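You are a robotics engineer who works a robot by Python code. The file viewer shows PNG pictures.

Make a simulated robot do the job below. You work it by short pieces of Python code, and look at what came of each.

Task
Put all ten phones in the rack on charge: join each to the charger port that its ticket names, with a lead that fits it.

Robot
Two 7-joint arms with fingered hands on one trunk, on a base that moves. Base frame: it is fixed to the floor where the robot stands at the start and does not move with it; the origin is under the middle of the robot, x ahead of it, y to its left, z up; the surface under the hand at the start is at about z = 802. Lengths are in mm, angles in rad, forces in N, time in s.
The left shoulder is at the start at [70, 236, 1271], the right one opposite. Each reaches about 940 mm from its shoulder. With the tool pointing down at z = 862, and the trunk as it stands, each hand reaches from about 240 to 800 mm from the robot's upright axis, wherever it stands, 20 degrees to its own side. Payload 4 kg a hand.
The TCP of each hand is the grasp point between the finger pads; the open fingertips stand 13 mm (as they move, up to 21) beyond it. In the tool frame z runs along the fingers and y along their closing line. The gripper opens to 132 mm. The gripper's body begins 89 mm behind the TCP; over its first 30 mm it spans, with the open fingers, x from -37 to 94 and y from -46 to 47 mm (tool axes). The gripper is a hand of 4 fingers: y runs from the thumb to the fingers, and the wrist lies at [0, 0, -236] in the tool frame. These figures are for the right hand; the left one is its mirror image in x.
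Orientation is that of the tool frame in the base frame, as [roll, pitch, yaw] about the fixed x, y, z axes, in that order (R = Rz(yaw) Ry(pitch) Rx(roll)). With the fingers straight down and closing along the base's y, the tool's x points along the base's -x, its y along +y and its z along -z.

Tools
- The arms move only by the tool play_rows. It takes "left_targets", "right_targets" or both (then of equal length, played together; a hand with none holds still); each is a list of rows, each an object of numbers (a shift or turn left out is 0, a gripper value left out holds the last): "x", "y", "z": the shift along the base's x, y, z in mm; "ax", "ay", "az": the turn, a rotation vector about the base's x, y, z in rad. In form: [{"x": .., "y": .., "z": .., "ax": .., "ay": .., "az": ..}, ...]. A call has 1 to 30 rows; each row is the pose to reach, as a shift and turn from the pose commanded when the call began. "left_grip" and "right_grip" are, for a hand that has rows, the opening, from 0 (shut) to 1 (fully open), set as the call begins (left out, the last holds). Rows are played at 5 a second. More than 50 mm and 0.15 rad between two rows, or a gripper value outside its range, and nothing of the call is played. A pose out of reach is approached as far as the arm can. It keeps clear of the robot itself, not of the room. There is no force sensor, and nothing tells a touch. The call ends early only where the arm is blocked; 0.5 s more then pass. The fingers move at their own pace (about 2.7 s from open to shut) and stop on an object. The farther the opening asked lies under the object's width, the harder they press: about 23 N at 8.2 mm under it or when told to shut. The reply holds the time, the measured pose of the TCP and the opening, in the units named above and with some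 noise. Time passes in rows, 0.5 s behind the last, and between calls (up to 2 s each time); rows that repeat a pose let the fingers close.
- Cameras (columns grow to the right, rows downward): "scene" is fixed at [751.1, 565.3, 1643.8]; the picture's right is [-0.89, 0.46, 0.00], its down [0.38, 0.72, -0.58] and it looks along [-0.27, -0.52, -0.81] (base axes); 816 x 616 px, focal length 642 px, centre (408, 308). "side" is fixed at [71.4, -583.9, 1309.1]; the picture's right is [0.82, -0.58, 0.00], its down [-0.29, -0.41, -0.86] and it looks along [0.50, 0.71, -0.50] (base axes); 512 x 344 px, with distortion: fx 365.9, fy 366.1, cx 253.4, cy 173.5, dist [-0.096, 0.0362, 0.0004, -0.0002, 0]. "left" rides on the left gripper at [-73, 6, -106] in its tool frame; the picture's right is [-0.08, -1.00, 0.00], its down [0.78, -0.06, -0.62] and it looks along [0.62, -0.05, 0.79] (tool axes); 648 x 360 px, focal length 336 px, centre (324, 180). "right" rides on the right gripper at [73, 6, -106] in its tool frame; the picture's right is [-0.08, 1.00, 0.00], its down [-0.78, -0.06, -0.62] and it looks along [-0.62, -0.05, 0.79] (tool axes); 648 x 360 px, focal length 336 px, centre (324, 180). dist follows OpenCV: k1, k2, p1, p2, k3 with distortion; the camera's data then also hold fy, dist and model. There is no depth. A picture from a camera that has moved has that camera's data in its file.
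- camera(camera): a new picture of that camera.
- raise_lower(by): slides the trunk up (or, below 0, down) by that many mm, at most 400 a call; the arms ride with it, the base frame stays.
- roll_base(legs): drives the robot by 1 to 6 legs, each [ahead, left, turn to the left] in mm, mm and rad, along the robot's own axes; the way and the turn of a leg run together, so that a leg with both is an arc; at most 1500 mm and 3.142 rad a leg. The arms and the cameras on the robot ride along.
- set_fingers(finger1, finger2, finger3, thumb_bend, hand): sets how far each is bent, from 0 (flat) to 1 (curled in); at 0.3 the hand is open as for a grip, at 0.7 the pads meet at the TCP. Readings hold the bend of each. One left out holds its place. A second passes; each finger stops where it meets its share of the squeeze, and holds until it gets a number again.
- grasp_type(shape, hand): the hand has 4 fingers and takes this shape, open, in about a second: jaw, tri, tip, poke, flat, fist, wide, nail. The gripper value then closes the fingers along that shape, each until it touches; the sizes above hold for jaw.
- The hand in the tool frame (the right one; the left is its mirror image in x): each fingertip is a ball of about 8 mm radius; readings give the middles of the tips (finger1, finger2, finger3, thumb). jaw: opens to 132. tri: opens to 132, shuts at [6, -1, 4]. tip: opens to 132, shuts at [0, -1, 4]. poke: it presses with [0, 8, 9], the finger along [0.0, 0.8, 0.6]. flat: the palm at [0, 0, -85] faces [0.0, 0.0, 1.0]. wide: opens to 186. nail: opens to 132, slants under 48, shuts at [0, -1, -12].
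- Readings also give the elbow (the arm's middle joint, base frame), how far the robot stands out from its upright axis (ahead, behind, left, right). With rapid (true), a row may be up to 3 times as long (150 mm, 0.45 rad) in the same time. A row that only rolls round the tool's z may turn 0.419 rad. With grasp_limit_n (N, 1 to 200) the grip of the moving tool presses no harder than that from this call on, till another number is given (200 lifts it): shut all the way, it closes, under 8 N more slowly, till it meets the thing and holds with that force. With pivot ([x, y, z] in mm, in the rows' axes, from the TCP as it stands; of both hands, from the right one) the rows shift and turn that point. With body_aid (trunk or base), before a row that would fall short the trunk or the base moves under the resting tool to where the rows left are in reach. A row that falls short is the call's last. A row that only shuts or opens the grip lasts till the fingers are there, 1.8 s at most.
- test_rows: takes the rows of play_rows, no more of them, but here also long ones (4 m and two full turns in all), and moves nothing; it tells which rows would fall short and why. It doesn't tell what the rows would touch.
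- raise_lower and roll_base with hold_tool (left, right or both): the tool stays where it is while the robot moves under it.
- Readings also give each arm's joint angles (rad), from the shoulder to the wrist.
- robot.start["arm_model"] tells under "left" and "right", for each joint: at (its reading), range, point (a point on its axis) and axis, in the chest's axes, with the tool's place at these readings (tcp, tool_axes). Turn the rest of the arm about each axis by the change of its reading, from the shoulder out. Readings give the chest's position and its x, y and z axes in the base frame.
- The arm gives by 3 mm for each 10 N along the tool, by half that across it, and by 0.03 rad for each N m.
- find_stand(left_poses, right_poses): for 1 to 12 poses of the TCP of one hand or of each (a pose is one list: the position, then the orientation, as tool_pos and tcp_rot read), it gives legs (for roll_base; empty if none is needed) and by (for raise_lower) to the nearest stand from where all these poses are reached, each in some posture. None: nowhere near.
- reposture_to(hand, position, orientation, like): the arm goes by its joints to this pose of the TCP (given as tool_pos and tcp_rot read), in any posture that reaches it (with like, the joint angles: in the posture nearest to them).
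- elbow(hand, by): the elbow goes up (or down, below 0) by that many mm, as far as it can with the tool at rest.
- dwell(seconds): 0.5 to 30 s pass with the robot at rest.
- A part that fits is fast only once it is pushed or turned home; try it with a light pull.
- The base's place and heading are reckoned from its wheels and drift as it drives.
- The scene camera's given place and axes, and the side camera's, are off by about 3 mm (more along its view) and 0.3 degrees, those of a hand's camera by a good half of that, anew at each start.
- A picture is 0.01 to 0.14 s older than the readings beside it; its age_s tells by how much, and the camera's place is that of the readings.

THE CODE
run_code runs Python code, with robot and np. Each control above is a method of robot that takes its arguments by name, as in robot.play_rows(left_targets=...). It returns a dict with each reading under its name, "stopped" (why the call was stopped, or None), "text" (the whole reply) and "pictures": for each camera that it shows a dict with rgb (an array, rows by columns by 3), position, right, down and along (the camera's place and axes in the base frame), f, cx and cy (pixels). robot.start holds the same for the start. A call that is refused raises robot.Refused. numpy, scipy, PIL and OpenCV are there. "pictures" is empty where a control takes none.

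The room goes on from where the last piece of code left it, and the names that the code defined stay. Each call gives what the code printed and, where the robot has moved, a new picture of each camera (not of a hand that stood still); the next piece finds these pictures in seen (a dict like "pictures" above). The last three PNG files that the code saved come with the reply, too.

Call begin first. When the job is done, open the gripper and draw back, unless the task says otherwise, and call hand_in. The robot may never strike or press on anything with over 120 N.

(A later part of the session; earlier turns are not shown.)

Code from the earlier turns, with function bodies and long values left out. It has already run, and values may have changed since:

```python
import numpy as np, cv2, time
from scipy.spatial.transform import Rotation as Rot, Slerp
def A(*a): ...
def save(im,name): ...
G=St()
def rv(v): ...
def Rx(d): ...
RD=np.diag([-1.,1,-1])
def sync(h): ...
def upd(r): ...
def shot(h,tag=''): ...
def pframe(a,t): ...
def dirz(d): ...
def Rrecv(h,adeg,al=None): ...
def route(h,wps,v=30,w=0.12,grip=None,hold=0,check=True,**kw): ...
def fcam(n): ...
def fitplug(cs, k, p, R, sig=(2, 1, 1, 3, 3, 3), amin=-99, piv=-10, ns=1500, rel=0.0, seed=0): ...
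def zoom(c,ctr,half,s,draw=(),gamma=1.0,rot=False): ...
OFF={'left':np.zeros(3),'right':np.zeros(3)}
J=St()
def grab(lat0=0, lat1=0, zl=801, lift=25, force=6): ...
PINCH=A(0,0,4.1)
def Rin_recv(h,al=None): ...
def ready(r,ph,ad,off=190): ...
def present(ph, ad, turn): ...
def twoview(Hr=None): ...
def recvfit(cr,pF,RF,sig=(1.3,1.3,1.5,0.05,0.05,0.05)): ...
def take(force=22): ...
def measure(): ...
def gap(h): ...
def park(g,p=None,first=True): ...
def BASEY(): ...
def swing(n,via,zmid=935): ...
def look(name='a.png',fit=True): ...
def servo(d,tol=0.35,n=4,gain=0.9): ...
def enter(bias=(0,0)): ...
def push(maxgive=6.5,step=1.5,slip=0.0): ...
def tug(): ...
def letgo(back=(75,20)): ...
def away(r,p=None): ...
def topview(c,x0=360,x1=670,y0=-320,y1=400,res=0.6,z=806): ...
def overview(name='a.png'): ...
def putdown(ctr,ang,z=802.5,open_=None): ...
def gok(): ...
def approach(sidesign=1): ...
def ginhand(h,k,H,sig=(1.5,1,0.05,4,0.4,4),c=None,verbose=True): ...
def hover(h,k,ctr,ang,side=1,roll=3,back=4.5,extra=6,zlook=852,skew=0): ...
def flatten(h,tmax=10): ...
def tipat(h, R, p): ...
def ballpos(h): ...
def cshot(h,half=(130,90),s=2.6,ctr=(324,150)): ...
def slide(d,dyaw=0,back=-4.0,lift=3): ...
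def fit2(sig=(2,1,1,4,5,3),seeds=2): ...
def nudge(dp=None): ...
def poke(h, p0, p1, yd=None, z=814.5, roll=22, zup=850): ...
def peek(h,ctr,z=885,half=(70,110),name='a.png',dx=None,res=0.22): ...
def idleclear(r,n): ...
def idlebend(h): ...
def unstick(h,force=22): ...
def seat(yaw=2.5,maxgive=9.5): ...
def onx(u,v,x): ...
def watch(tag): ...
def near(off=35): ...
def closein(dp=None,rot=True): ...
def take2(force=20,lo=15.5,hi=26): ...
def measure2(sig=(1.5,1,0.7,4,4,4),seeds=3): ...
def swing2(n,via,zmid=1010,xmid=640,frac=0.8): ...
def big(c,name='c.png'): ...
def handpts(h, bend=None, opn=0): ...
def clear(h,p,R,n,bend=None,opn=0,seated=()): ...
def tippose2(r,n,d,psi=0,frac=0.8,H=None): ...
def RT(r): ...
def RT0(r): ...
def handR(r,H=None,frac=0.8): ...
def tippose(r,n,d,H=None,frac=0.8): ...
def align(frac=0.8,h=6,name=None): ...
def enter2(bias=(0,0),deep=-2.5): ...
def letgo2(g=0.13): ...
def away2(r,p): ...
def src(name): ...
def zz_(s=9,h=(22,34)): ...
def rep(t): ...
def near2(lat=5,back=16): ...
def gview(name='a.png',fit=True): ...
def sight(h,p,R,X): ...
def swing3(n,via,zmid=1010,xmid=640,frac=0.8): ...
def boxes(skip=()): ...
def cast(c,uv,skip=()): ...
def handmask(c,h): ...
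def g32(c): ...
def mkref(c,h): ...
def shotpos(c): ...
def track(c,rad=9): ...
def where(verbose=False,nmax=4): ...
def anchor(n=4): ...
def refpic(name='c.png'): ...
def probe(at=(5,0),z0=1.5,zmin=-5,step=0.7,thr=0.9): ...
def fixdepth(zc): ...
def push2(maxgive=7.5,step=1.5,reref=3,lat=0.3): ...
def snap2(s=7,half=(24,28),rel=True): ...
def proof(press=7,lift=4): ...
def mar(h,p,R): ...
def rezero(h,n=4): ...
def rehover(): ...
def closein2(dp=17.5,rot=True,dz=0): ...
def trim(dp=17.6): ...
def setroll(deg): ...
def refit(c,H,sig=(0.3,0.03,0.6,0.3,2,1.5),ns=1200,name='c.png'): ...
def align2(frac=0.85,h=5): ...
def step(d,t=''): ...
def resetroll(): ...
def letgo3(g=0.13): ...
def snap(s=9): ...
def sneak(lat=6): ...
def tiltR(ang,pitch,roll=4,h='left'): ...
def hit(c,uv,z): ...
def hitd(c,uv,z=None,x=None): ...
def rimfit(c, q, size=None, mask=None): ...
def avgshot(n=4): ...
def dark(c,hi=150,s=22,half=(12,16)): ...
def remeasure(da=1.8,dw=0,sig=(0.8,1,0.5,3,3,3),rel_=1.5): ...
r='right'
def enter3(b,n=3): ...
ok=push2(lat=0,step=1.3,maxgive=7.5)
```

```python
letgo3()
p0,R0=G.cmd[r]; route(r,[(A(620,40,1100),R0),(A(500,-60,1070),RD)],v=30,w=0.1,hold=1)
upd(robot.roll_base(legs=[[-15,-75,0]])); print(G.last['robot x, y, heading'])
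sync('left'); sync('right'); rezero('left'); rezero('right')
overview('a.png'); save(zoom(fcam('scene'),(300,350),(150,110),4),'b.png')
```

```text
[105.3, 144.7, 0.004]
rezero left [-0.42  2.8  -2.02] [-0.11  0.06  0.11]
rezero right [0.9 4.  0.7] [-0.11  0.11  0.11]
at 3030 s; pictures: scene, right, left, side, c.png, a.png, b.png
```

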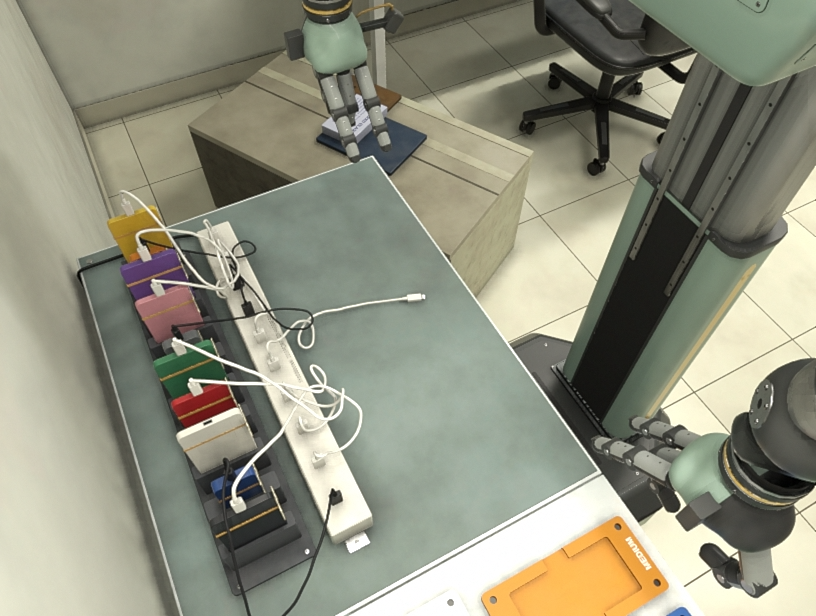

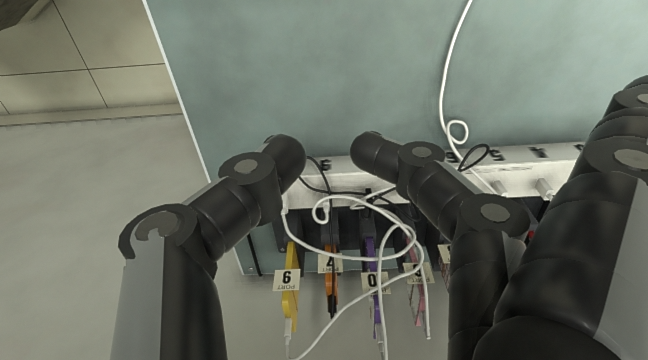

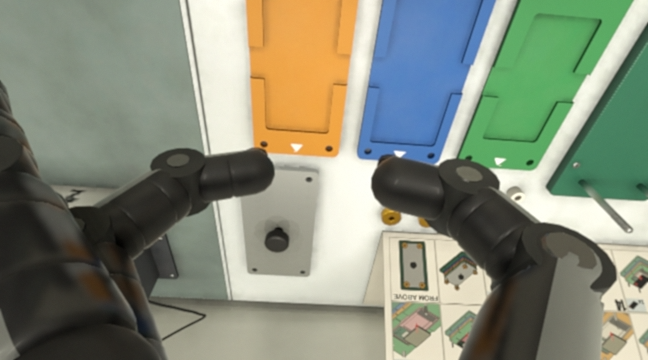

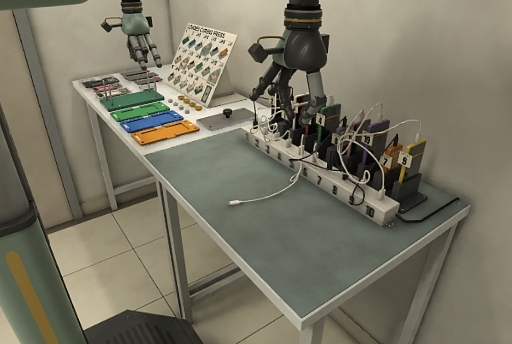

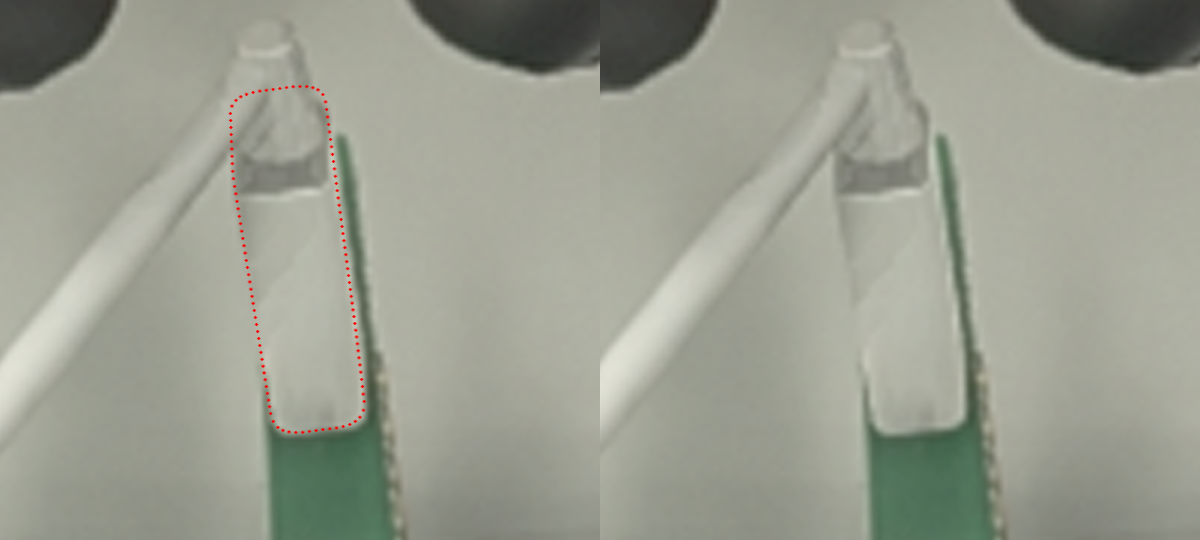

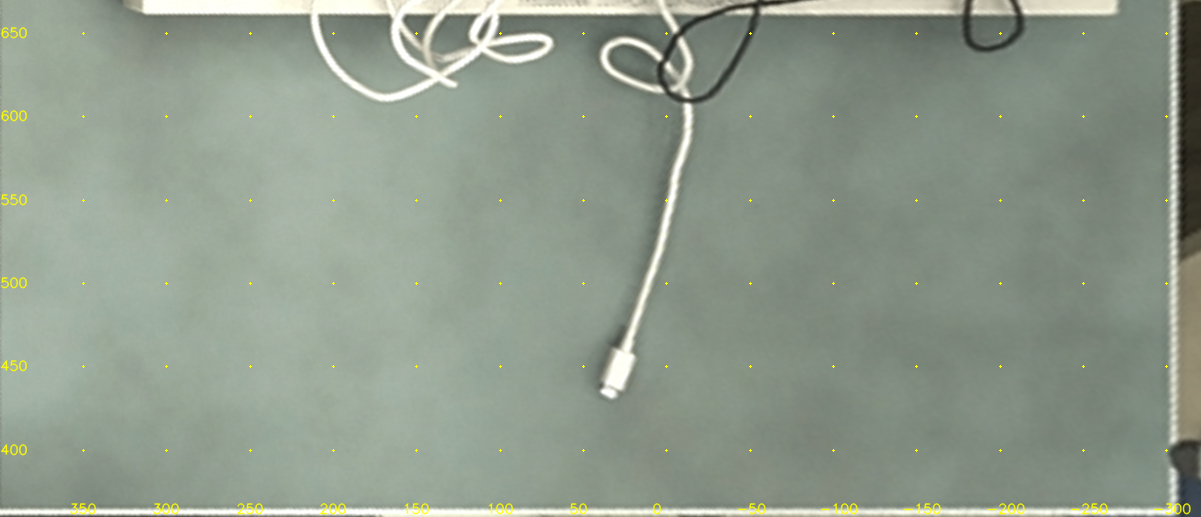

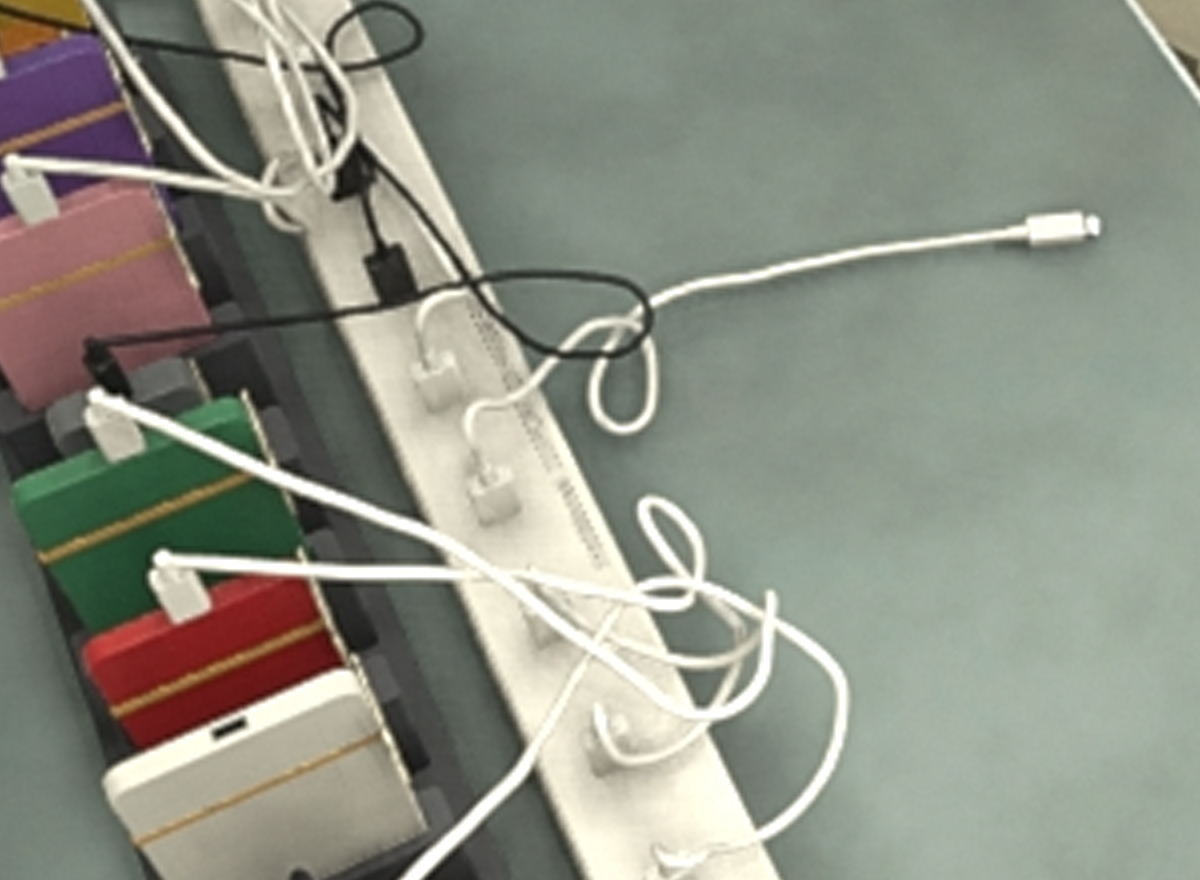

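```python
route('right',[(A(490,-280,1050),RD)],v=30)
try:
    hover('left','c',(447,22),163,side=1,roll=3,back=5.2,extra=6)
except RuntimeError as e: print(e)
```

```text
look [437.06  27.22 804.03] 159.19139024518657 5.95
hover [438.44  27.53 804.03] 159.53463430941457 5.35 [-1.19 -0.84  0.01  0.42 -0.15  0.34]
at 3040 s; pictures: scene, right, left, side, a.png
```

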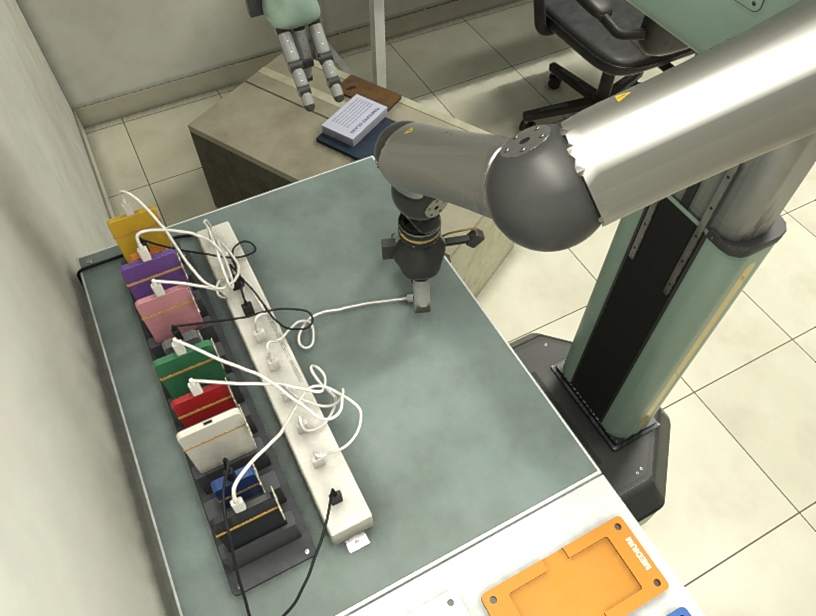

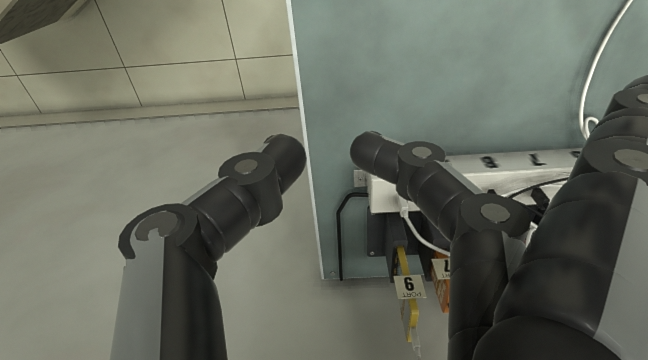

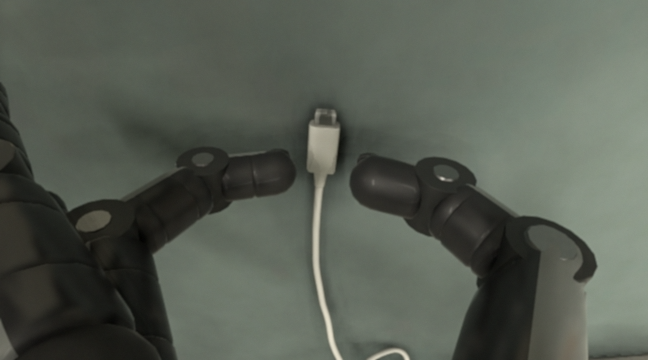

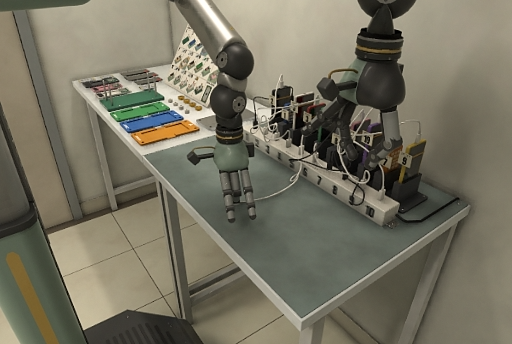

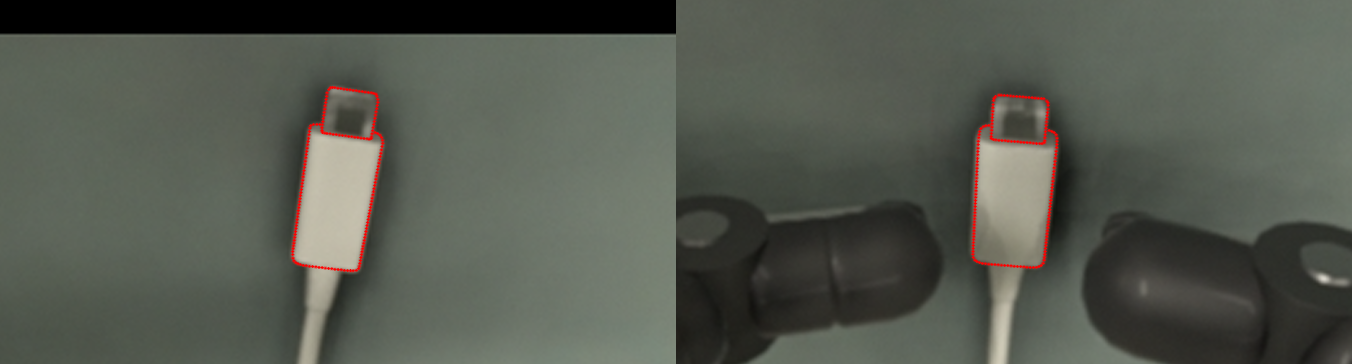

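```python
rehover(); grab(); print(gok())
Rr=Rrecv('right',55)
for ph in [(470,120,940),(480,150,940),(470,170,940),(490,170,940),(500,130,940),(460,190,940)]:
    print(ph,mar('right',A(ph),Rr)[0],mar('right',A(ph)-Rr[:,2]*190+A(0,0,20),Rr)[0],mar('left',A(ph),pframe(dirz(55),[0,0,1])@J.Hg['R'].T)[0])
```

```text
hover [438.42  27.41 804.03] 158.85643331818906 5.42 [-0.02  0.24  0.01 -0.86 -0.14 -0.68]
err [0.49 0.09 0.5 ]
landed z 801.4
closed 5.9 z 802.8
in giver [-6.66 -0.58 -1.5 ] rot [ 0.89 -0.36 -0.58] 3.73 w 5.3
True
(470, 120, 940) 0.09 0.33 0.3
(480, 150, 940) 0.17 0.27 0.27
(470, 170, 940) 0.19 0.22 0.26
(490, 170, 940) 0.17 0.24 0.25
(500, 130, 940) 0.17 0.34 0.28
(460, 190, 940) 0.21 0.17 0.24
at 3047 s; pictures: scene, left, side, a.png, b.png
```

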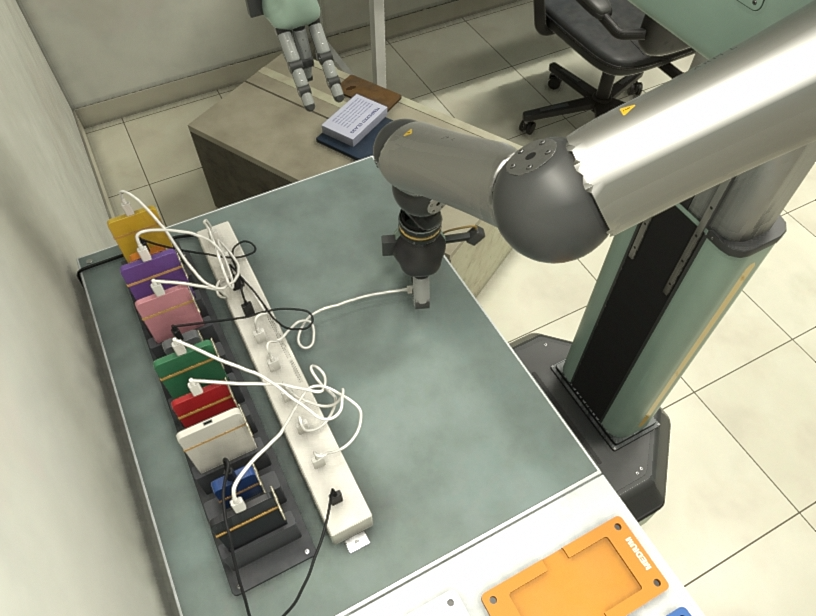

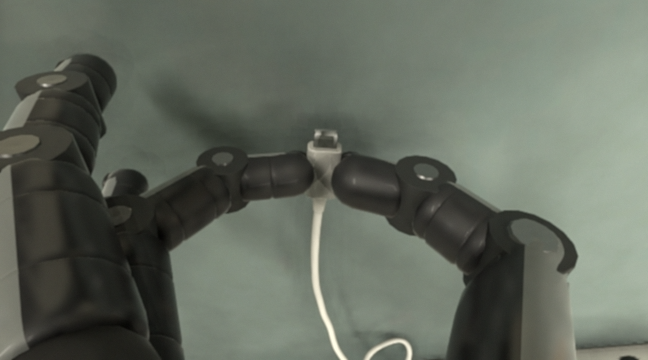

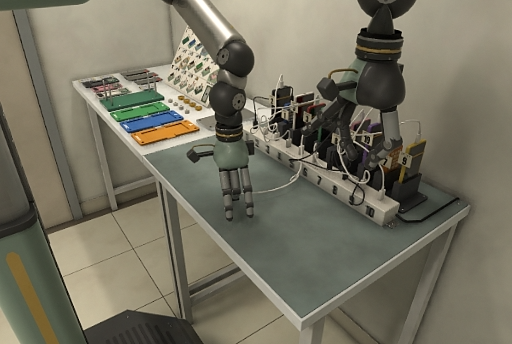

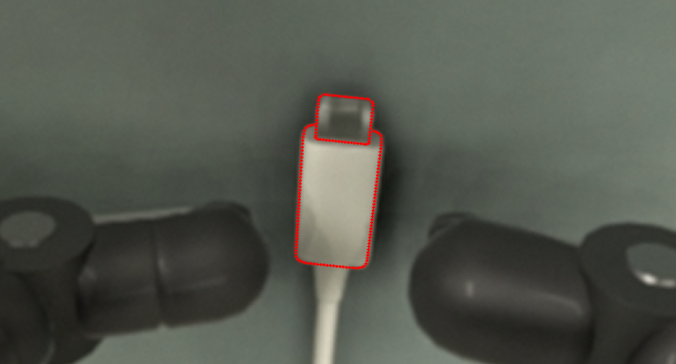

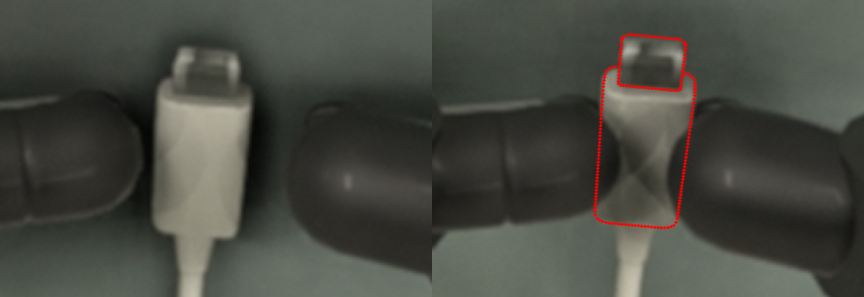

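```python
ph=(480,150,940)
present(ph,55,-1); ready('right',ph,55); gview('b.png')
```

```text
in giver [-6.99 -0.29 -1.52] rot [-3.97 -0.34 -0.78] 3.31 w 4.4
at 3064 s; pictures: scene, right, left, side, b.png
```

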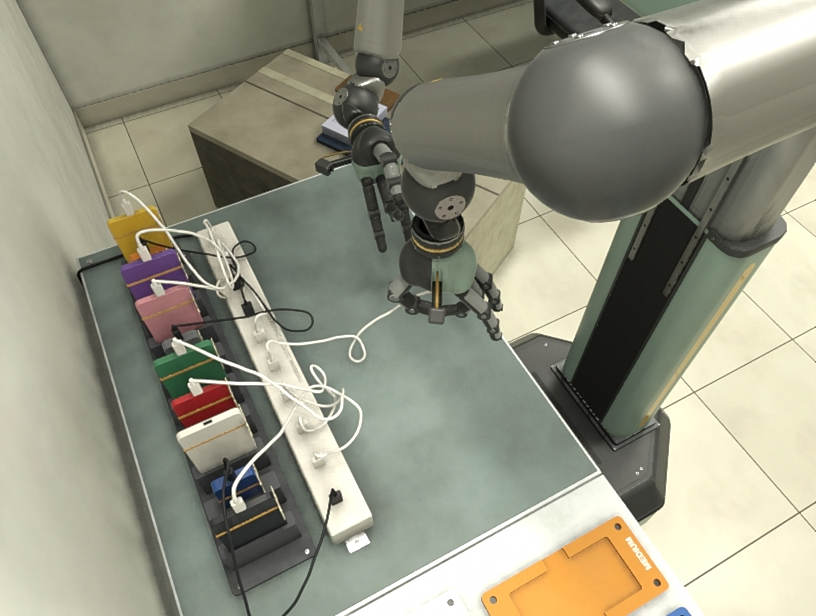

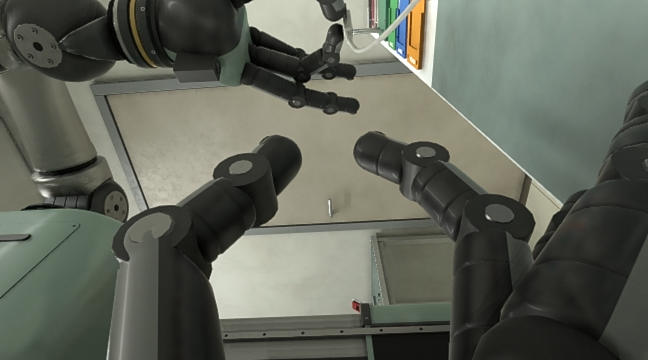

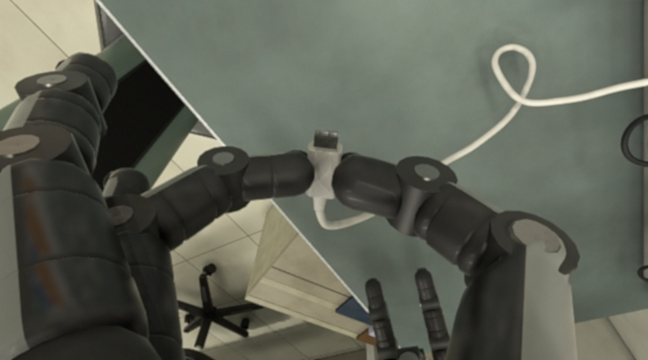

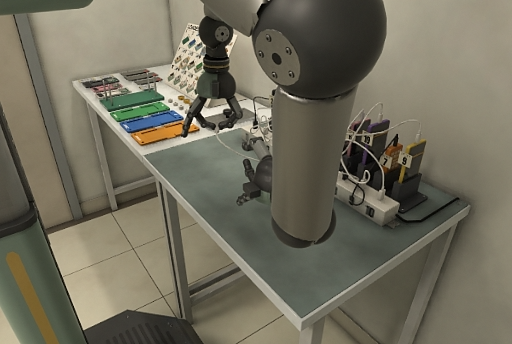

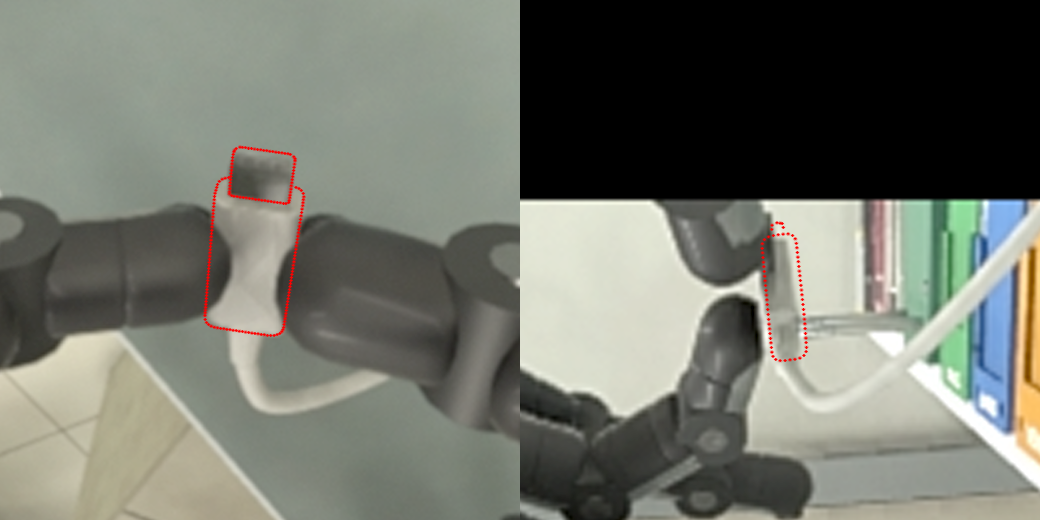

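```python
near2(); fit2()
```

```text
fit2 [-0.68 -1.33  0.2  -4.65  2.38  0.11 -0.31 -0.17 -0.31] 3.5 giver [-6.27 -1.6  -1.65] pinch in plug [-34.68   4.82  -0.15] rot [-4.97  2.47 -0.18]
at 3069 s; pictures: scene, right, side, a.png
```

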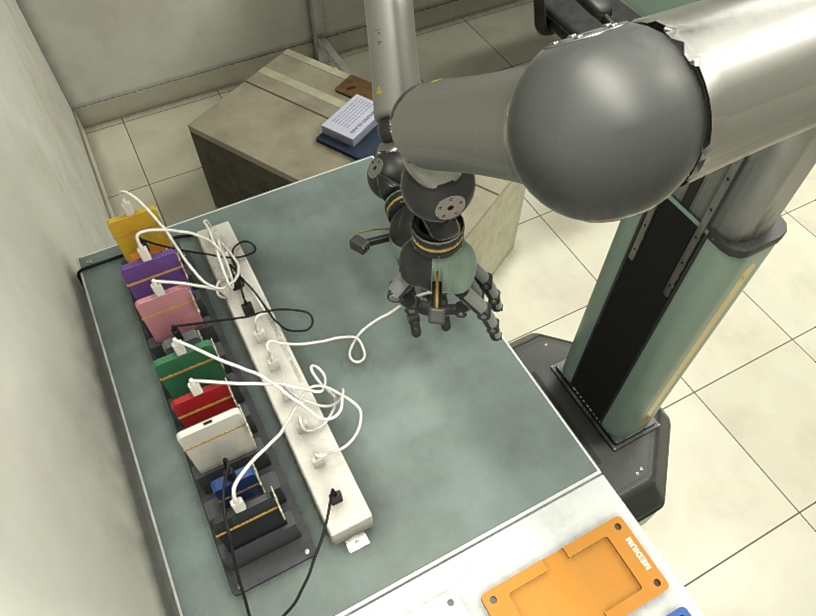

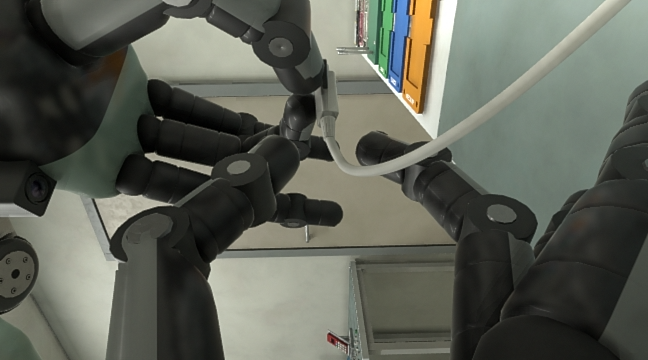

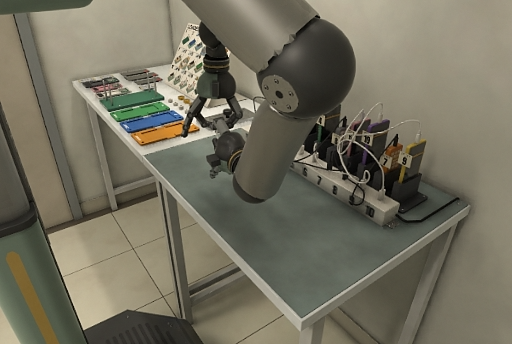

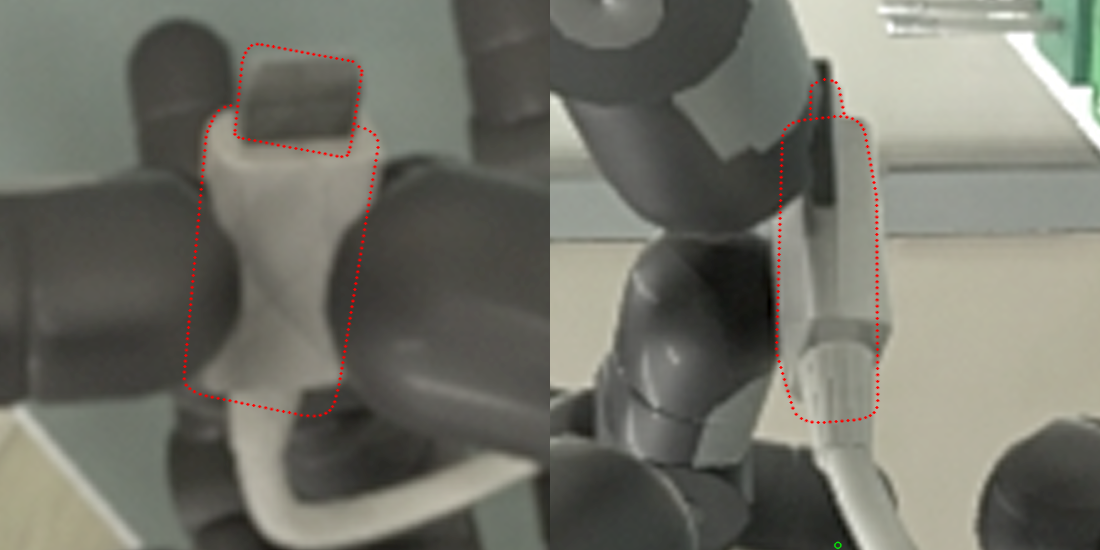

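```python
H0=J.Hg; cg=shot('left'); cr=shot('right'); p,R=cg['tool']; out=[]
for ro in (8,16,24,32):
    pF,RF,x,s=fitplug([cg,cr],'c',p+R@H0['p'],R@H0['R']@Rx(ro),sig=(1.5,1,1,4,4,3),rel=1.0,piv=-5,ns=1500); out.append((s,pF,RF,x)); print(ro,x,round(s,2))
s,pF,RF,x=max(out,key=lambda t:t[0])
print('roll vs hand',np.degrees(Rot.from_matrix((Rx(3)@pframe([-1,0,0],[0,0,-1])).T@R.T@RF).as_rotvec()),G.last['left_width'])
save(np.hstack([zoom(cg,pF-12*RF[:,0],55,5,[('plug','c',pF,RF)],gamma=0.75),zoom(cr,pF-12*RF[:,0],55,5,[('plug','c',pF+x[6:],RF)],gamma=0.75)]),'a.png')
```

```text
8 [-0.3   0.02 -0.36 -5.41  0.48  0.03 -0.01 -0.26  0.1 ] 3.36
16 [ 0.76  0.08 -0.24  5.96 -3.58  1.37 -0.56  0.38  0.62] 3.39
24 [ 0.81  0.08 -0.16 -1.68 -3.57  1.67 -0.6   0.48  0.53] 3.54
32 [ 0.75 -0.01 -0.23 -7.29 -3.35  1.75 -0.49  0.14  0.45] 3.33
roll vs hand [14.57 -2.3  -0.52] 5.7
at 3069 s; pictures: a.png
```

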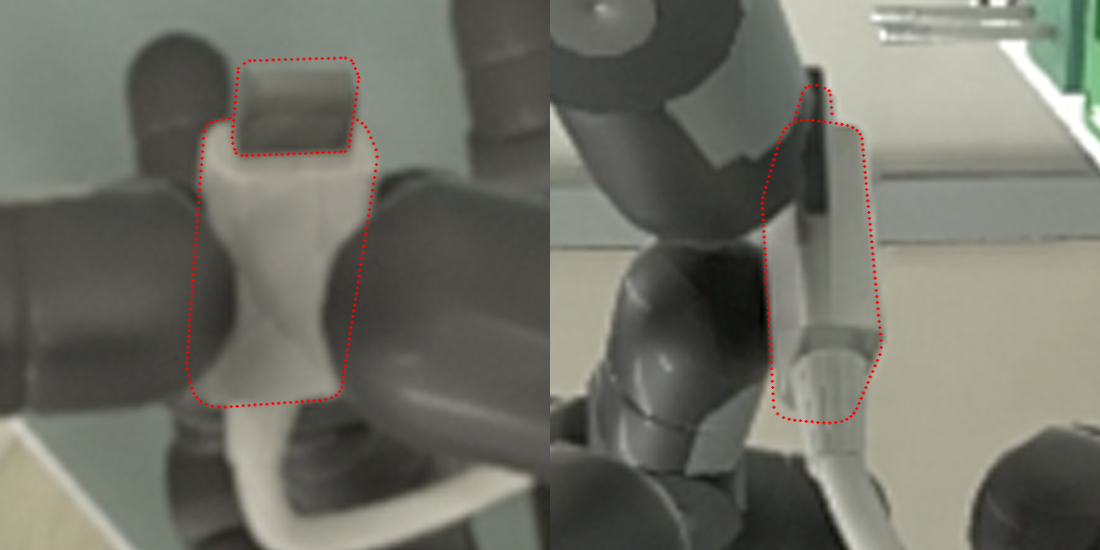

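```python
J.Hg=dict(p=R.T@(pF-p),R=R.T@RF,k='c')
pc,Rc=G.cmd['left']; Q=rv(RF[:,0]*np.radians(-10)); piv=pF-(p-pc)
route('left',[(piv+Q@(pc-piv),Q@Rc)],v=4,w=0.03,hold=2)
fit2(sig=(1,0.7,0.7,4,3,2),seeds=3); print(G.last['left_width'],G.last['left_fingertips'])
```

```text
fit2 [-0.34  0.55  0.03 -8.   -2.98  1.53  0.42 -0.22 -0.12] 3.73 giver [-6.73 -0.79 -2.22] pinch in plug [-35.01   3.27   2.81] rot [-0.37 -4.61  1.43]
5.0 [[-23.1, 78.2, 2.3], [-0.2, 11.1, -10.5], [23.6, 78.1, 2.6], [0.2, -12.6, -12.8]]
at 3070 s; pictures: scene, left, side, a.png
```

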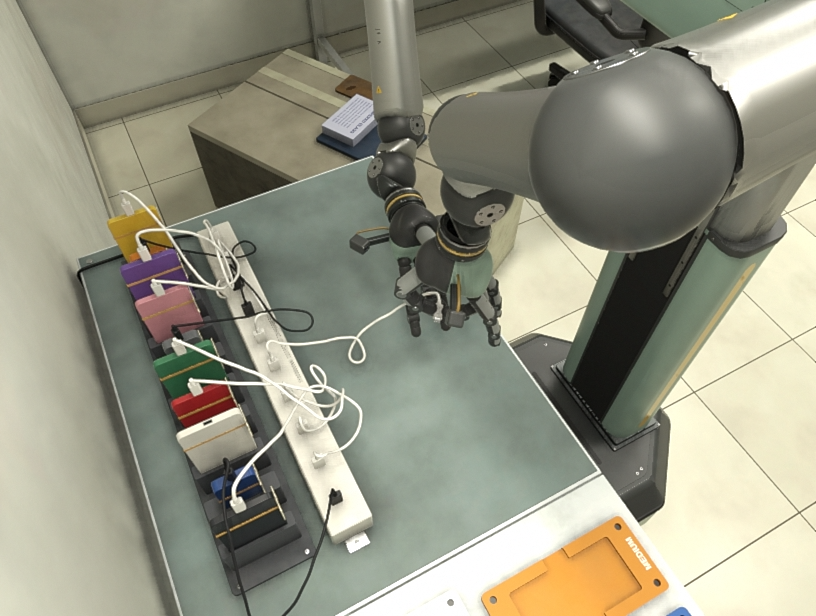

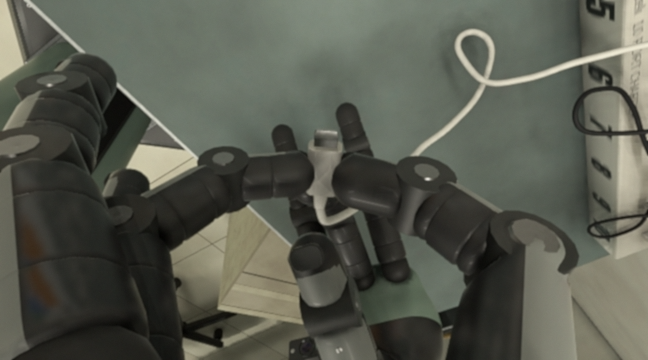

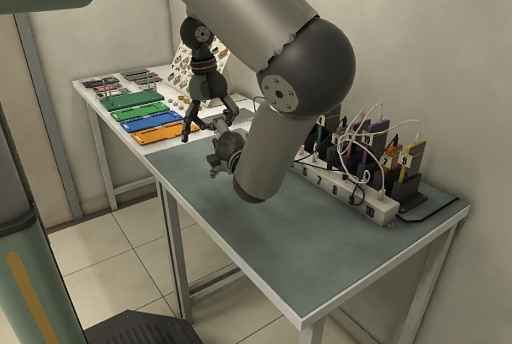

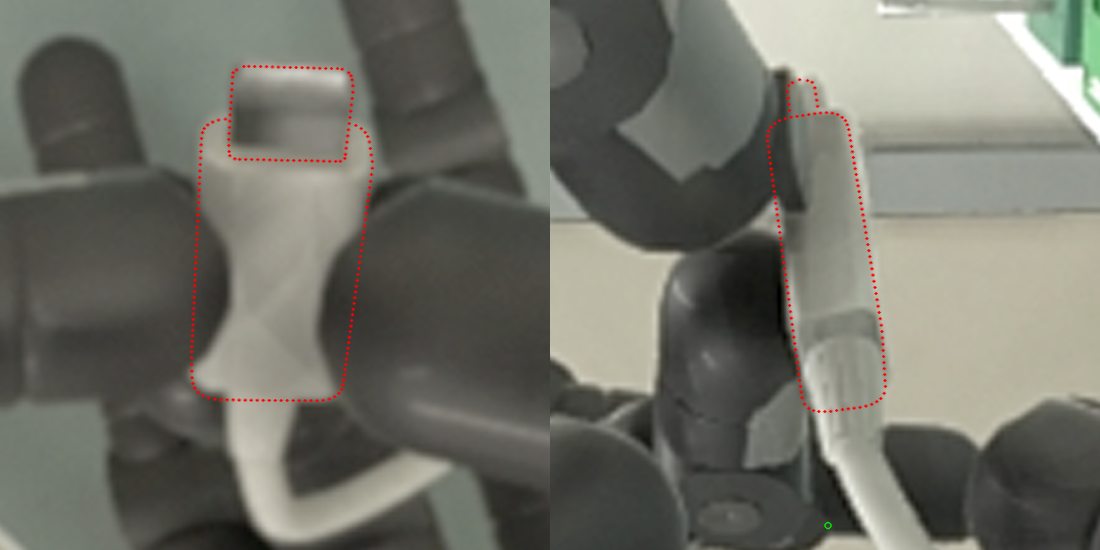

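```python
closein2(18); fit2(sig=(1,0.7,0.7,3,3,2),seeds=3)
```

```text
closein [17.01 -3.27 -2.81]
fit2 [ 0.51  0.04 -0.21 -6.19  1.79  0.37 -0.85  0.68 -0.33] 3.84 giver [-7.27 -0.7  -1.91] pinch in plug [-18.52  -0.31   0.44] rot [-5.94  1.89  0.29]
at 3072 s; pictures: scene, right, side, a.png
```

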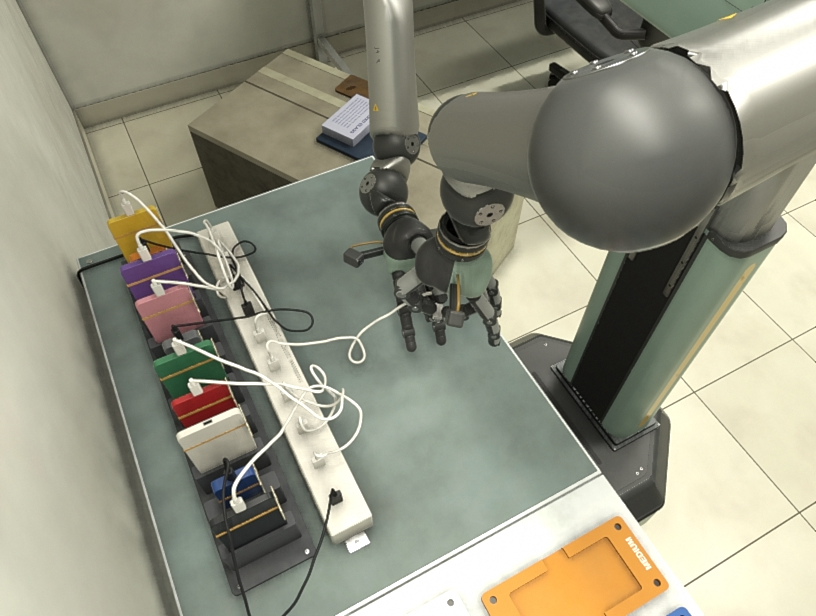

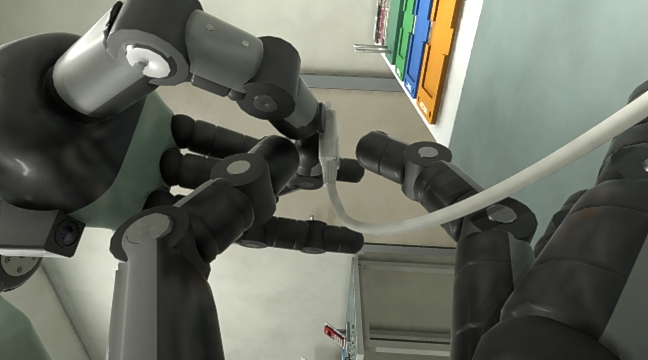

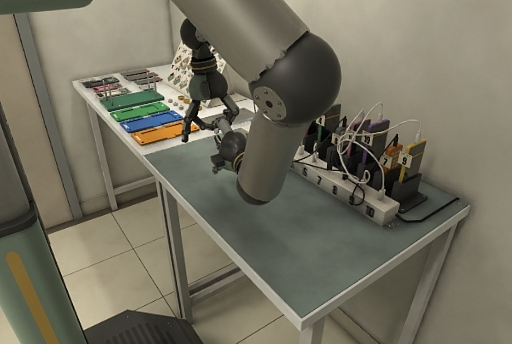

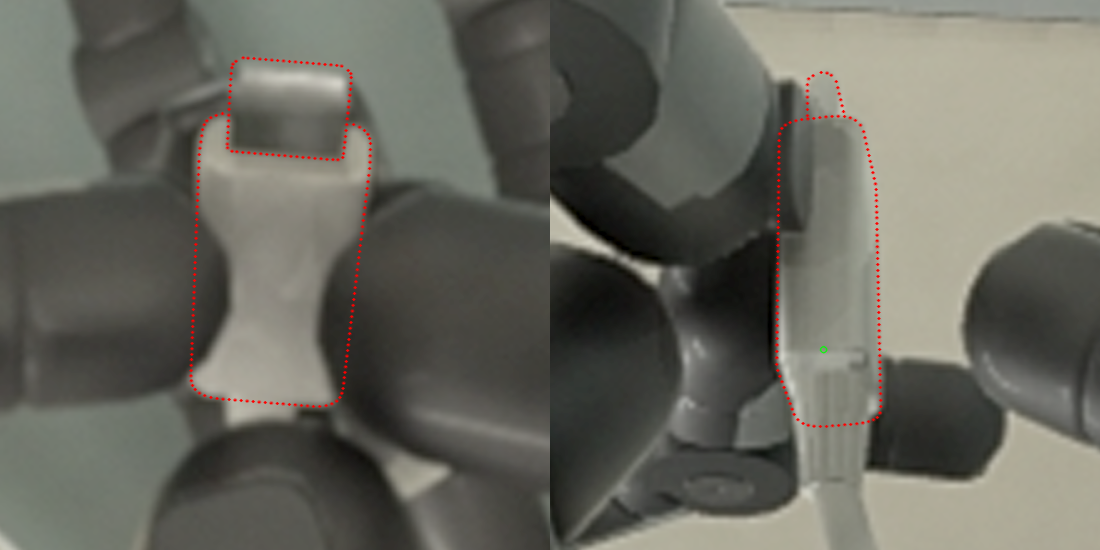

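```python
trim(17.9); take2()
```

```text
trim [ 0.62  0.31 -0.22]
receiver gap 20.3 [[23.1, 79.6, 2.9], [0.5, 9.8, 5.3], [-23.1, 77.9, 4.4], [0.1, -10.5, 3.3]]
receiver gap 18.9 [[23.2, 78.2, 2.5], [0.5, 9.8, 5.3], [-22.6, 77.3, 3.6], [-0.7, -9.1, 3.9]]
in receiver [17.77 -0.28 -1.83] rot [-2.7  -5.38  0.52] rel [ 1.25 -0.45  1.81] 2.7
at 3082 s; pictures: scene, right, left, side, c.png, b.png
```

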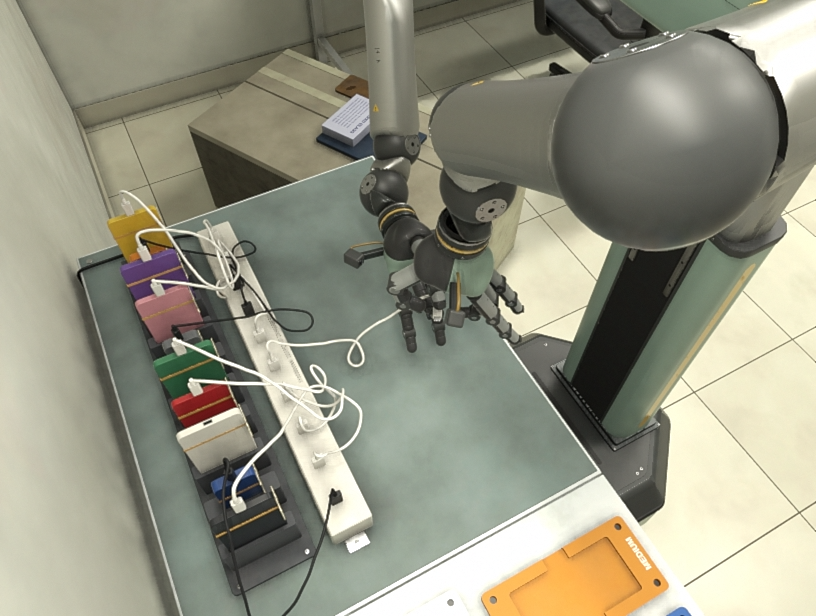

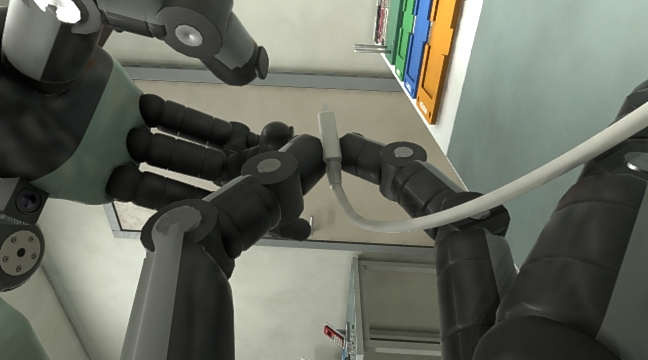

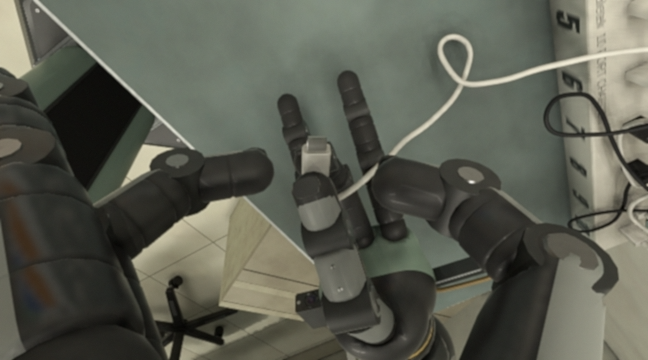

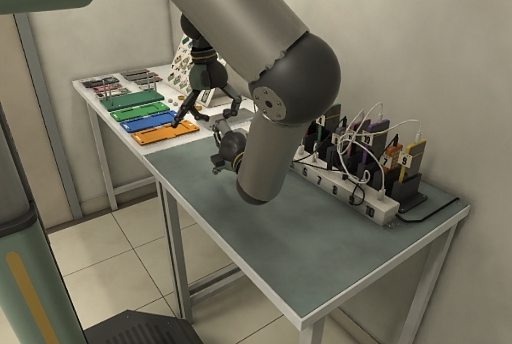

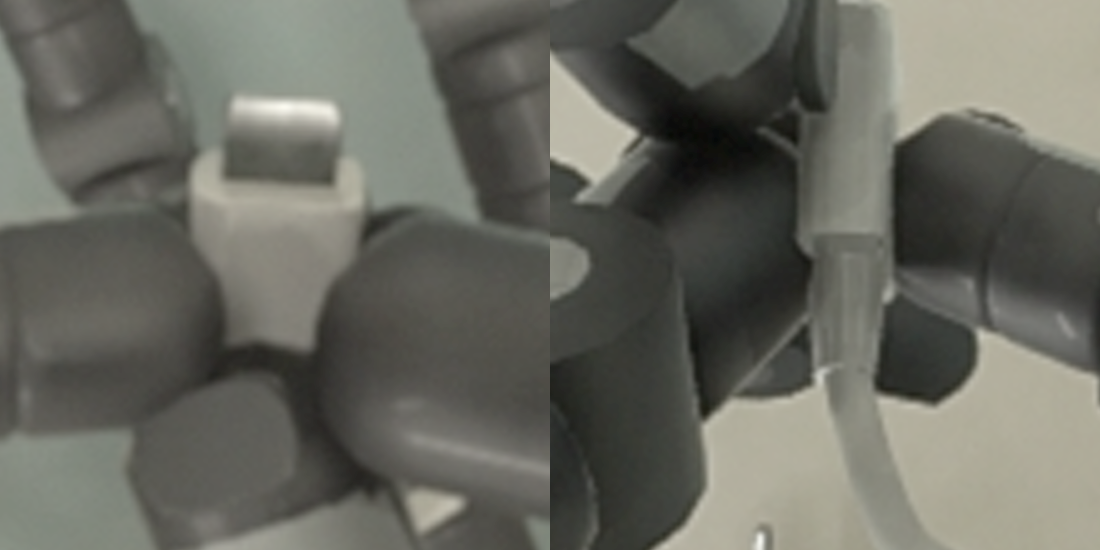

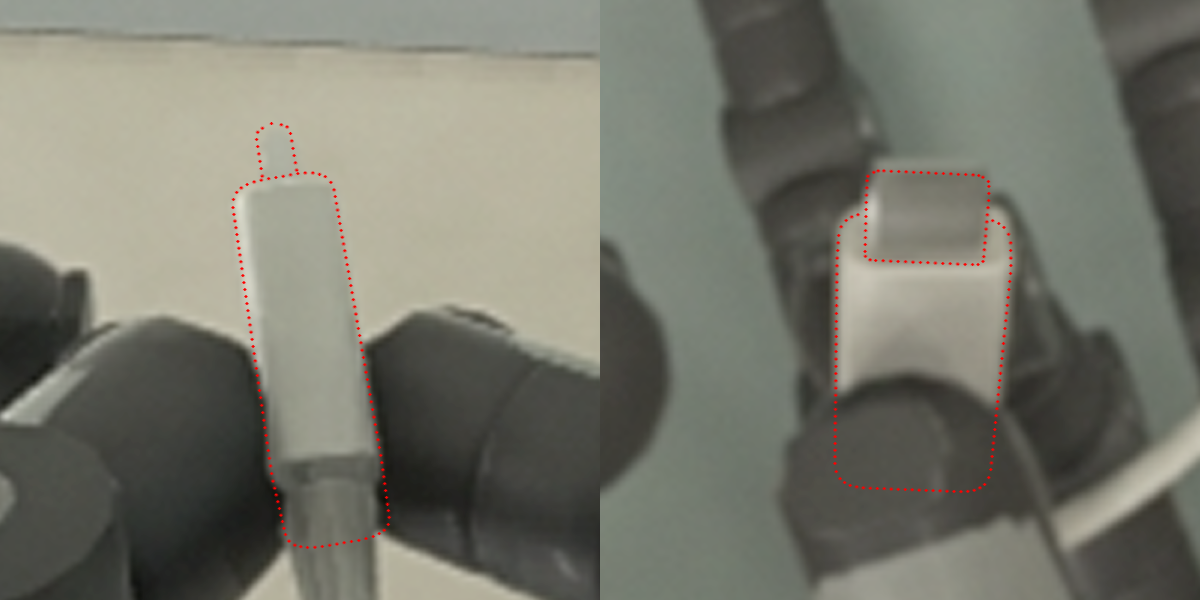

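```python
Hs=remeasure(da=0)
for H in Hs: print(H['R'].T@(H['p']-PINCH),np.degrees(Rot.from_matrix(Rin_recv('right').T@H['R']).as_rotvec()))
park('left',(450,520,1040))
J.psi=0; J.ref=None; r='right'; n='white'; J.n=n; J.r=r
for d in [(-6,0,60),(0,0,0),(0,0,-7.5),(11,0,0)]:
    p,R=tippose(r,n,d); print(d,p,clear(r,p+OFF[r],R,n,None,0),mar(r,p,R))
print(G.last['right_bend'])
```

```text
[ 0.22  0.02 -0.06 -0.69 -0.07  2.49  0.55 -0.12  0.19] 3.45
[0.05 0.31 0.2  3.12 0.06 0.07 1.95 0.41 3.42] 3.51
[0.06 0.32 0.19 3.02 0.04 0.07 1.97 0.41 3.45] 3.51
[17.98 -0.28 -1.89] [-3.5  -5.39  2.98]
[17.82 -0.06 -1.63] [ 0.41 -5.29  0.74]
[17.83 -0.04 -1.64] [ 0.31 -5.32  0.74]
(-6, 0, 60) [ 789.17  172.04 1056.37] [(70.1, 'plug_black', 'f1'), (70.4, 'plug_red', 'thumb'), (75.0, 'white', 'thumb')] (0.28, [0.68, -0.12, -0.45, 1.25, -0.64, -1.5, -0.39])
(0, 0, 0) [795.17 172.04 996.37] [(14.3, 'plug_black', 'f1'), (15.7, 'white', 'thumb'), (28.0, 'plug_red', 'thumb')] (0.25, [0.59, -0.15, -0.53, 1.17, 0.05, -1.37, -1.0])
(0, 0, -7.5) [795.17 172.04 988.87] [(8.6, 'white', 'thumb'), (10.1, 'plug_black', 'f1'), (22.7, 'plug_red', 'thumb')] (0.24, [0.58, -0.16, -0.53, 1.16, 0.09, -1.35, -1.04])
(11, 0, 0) [806.17 172.04 996.37] [(7.8, 'plug_black', 'f1'), (15.7, 'white', 'thumb'), (27.9, 'plug_red', 'thumb')] (0.24, [0.62, -0.17, -0.51, 1.12, 0.03, -1.34, -0.99])
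[0.0, 0.69, 0.0, 0.7]
at 3088 s; pictures: scene, left, side, b.png
```

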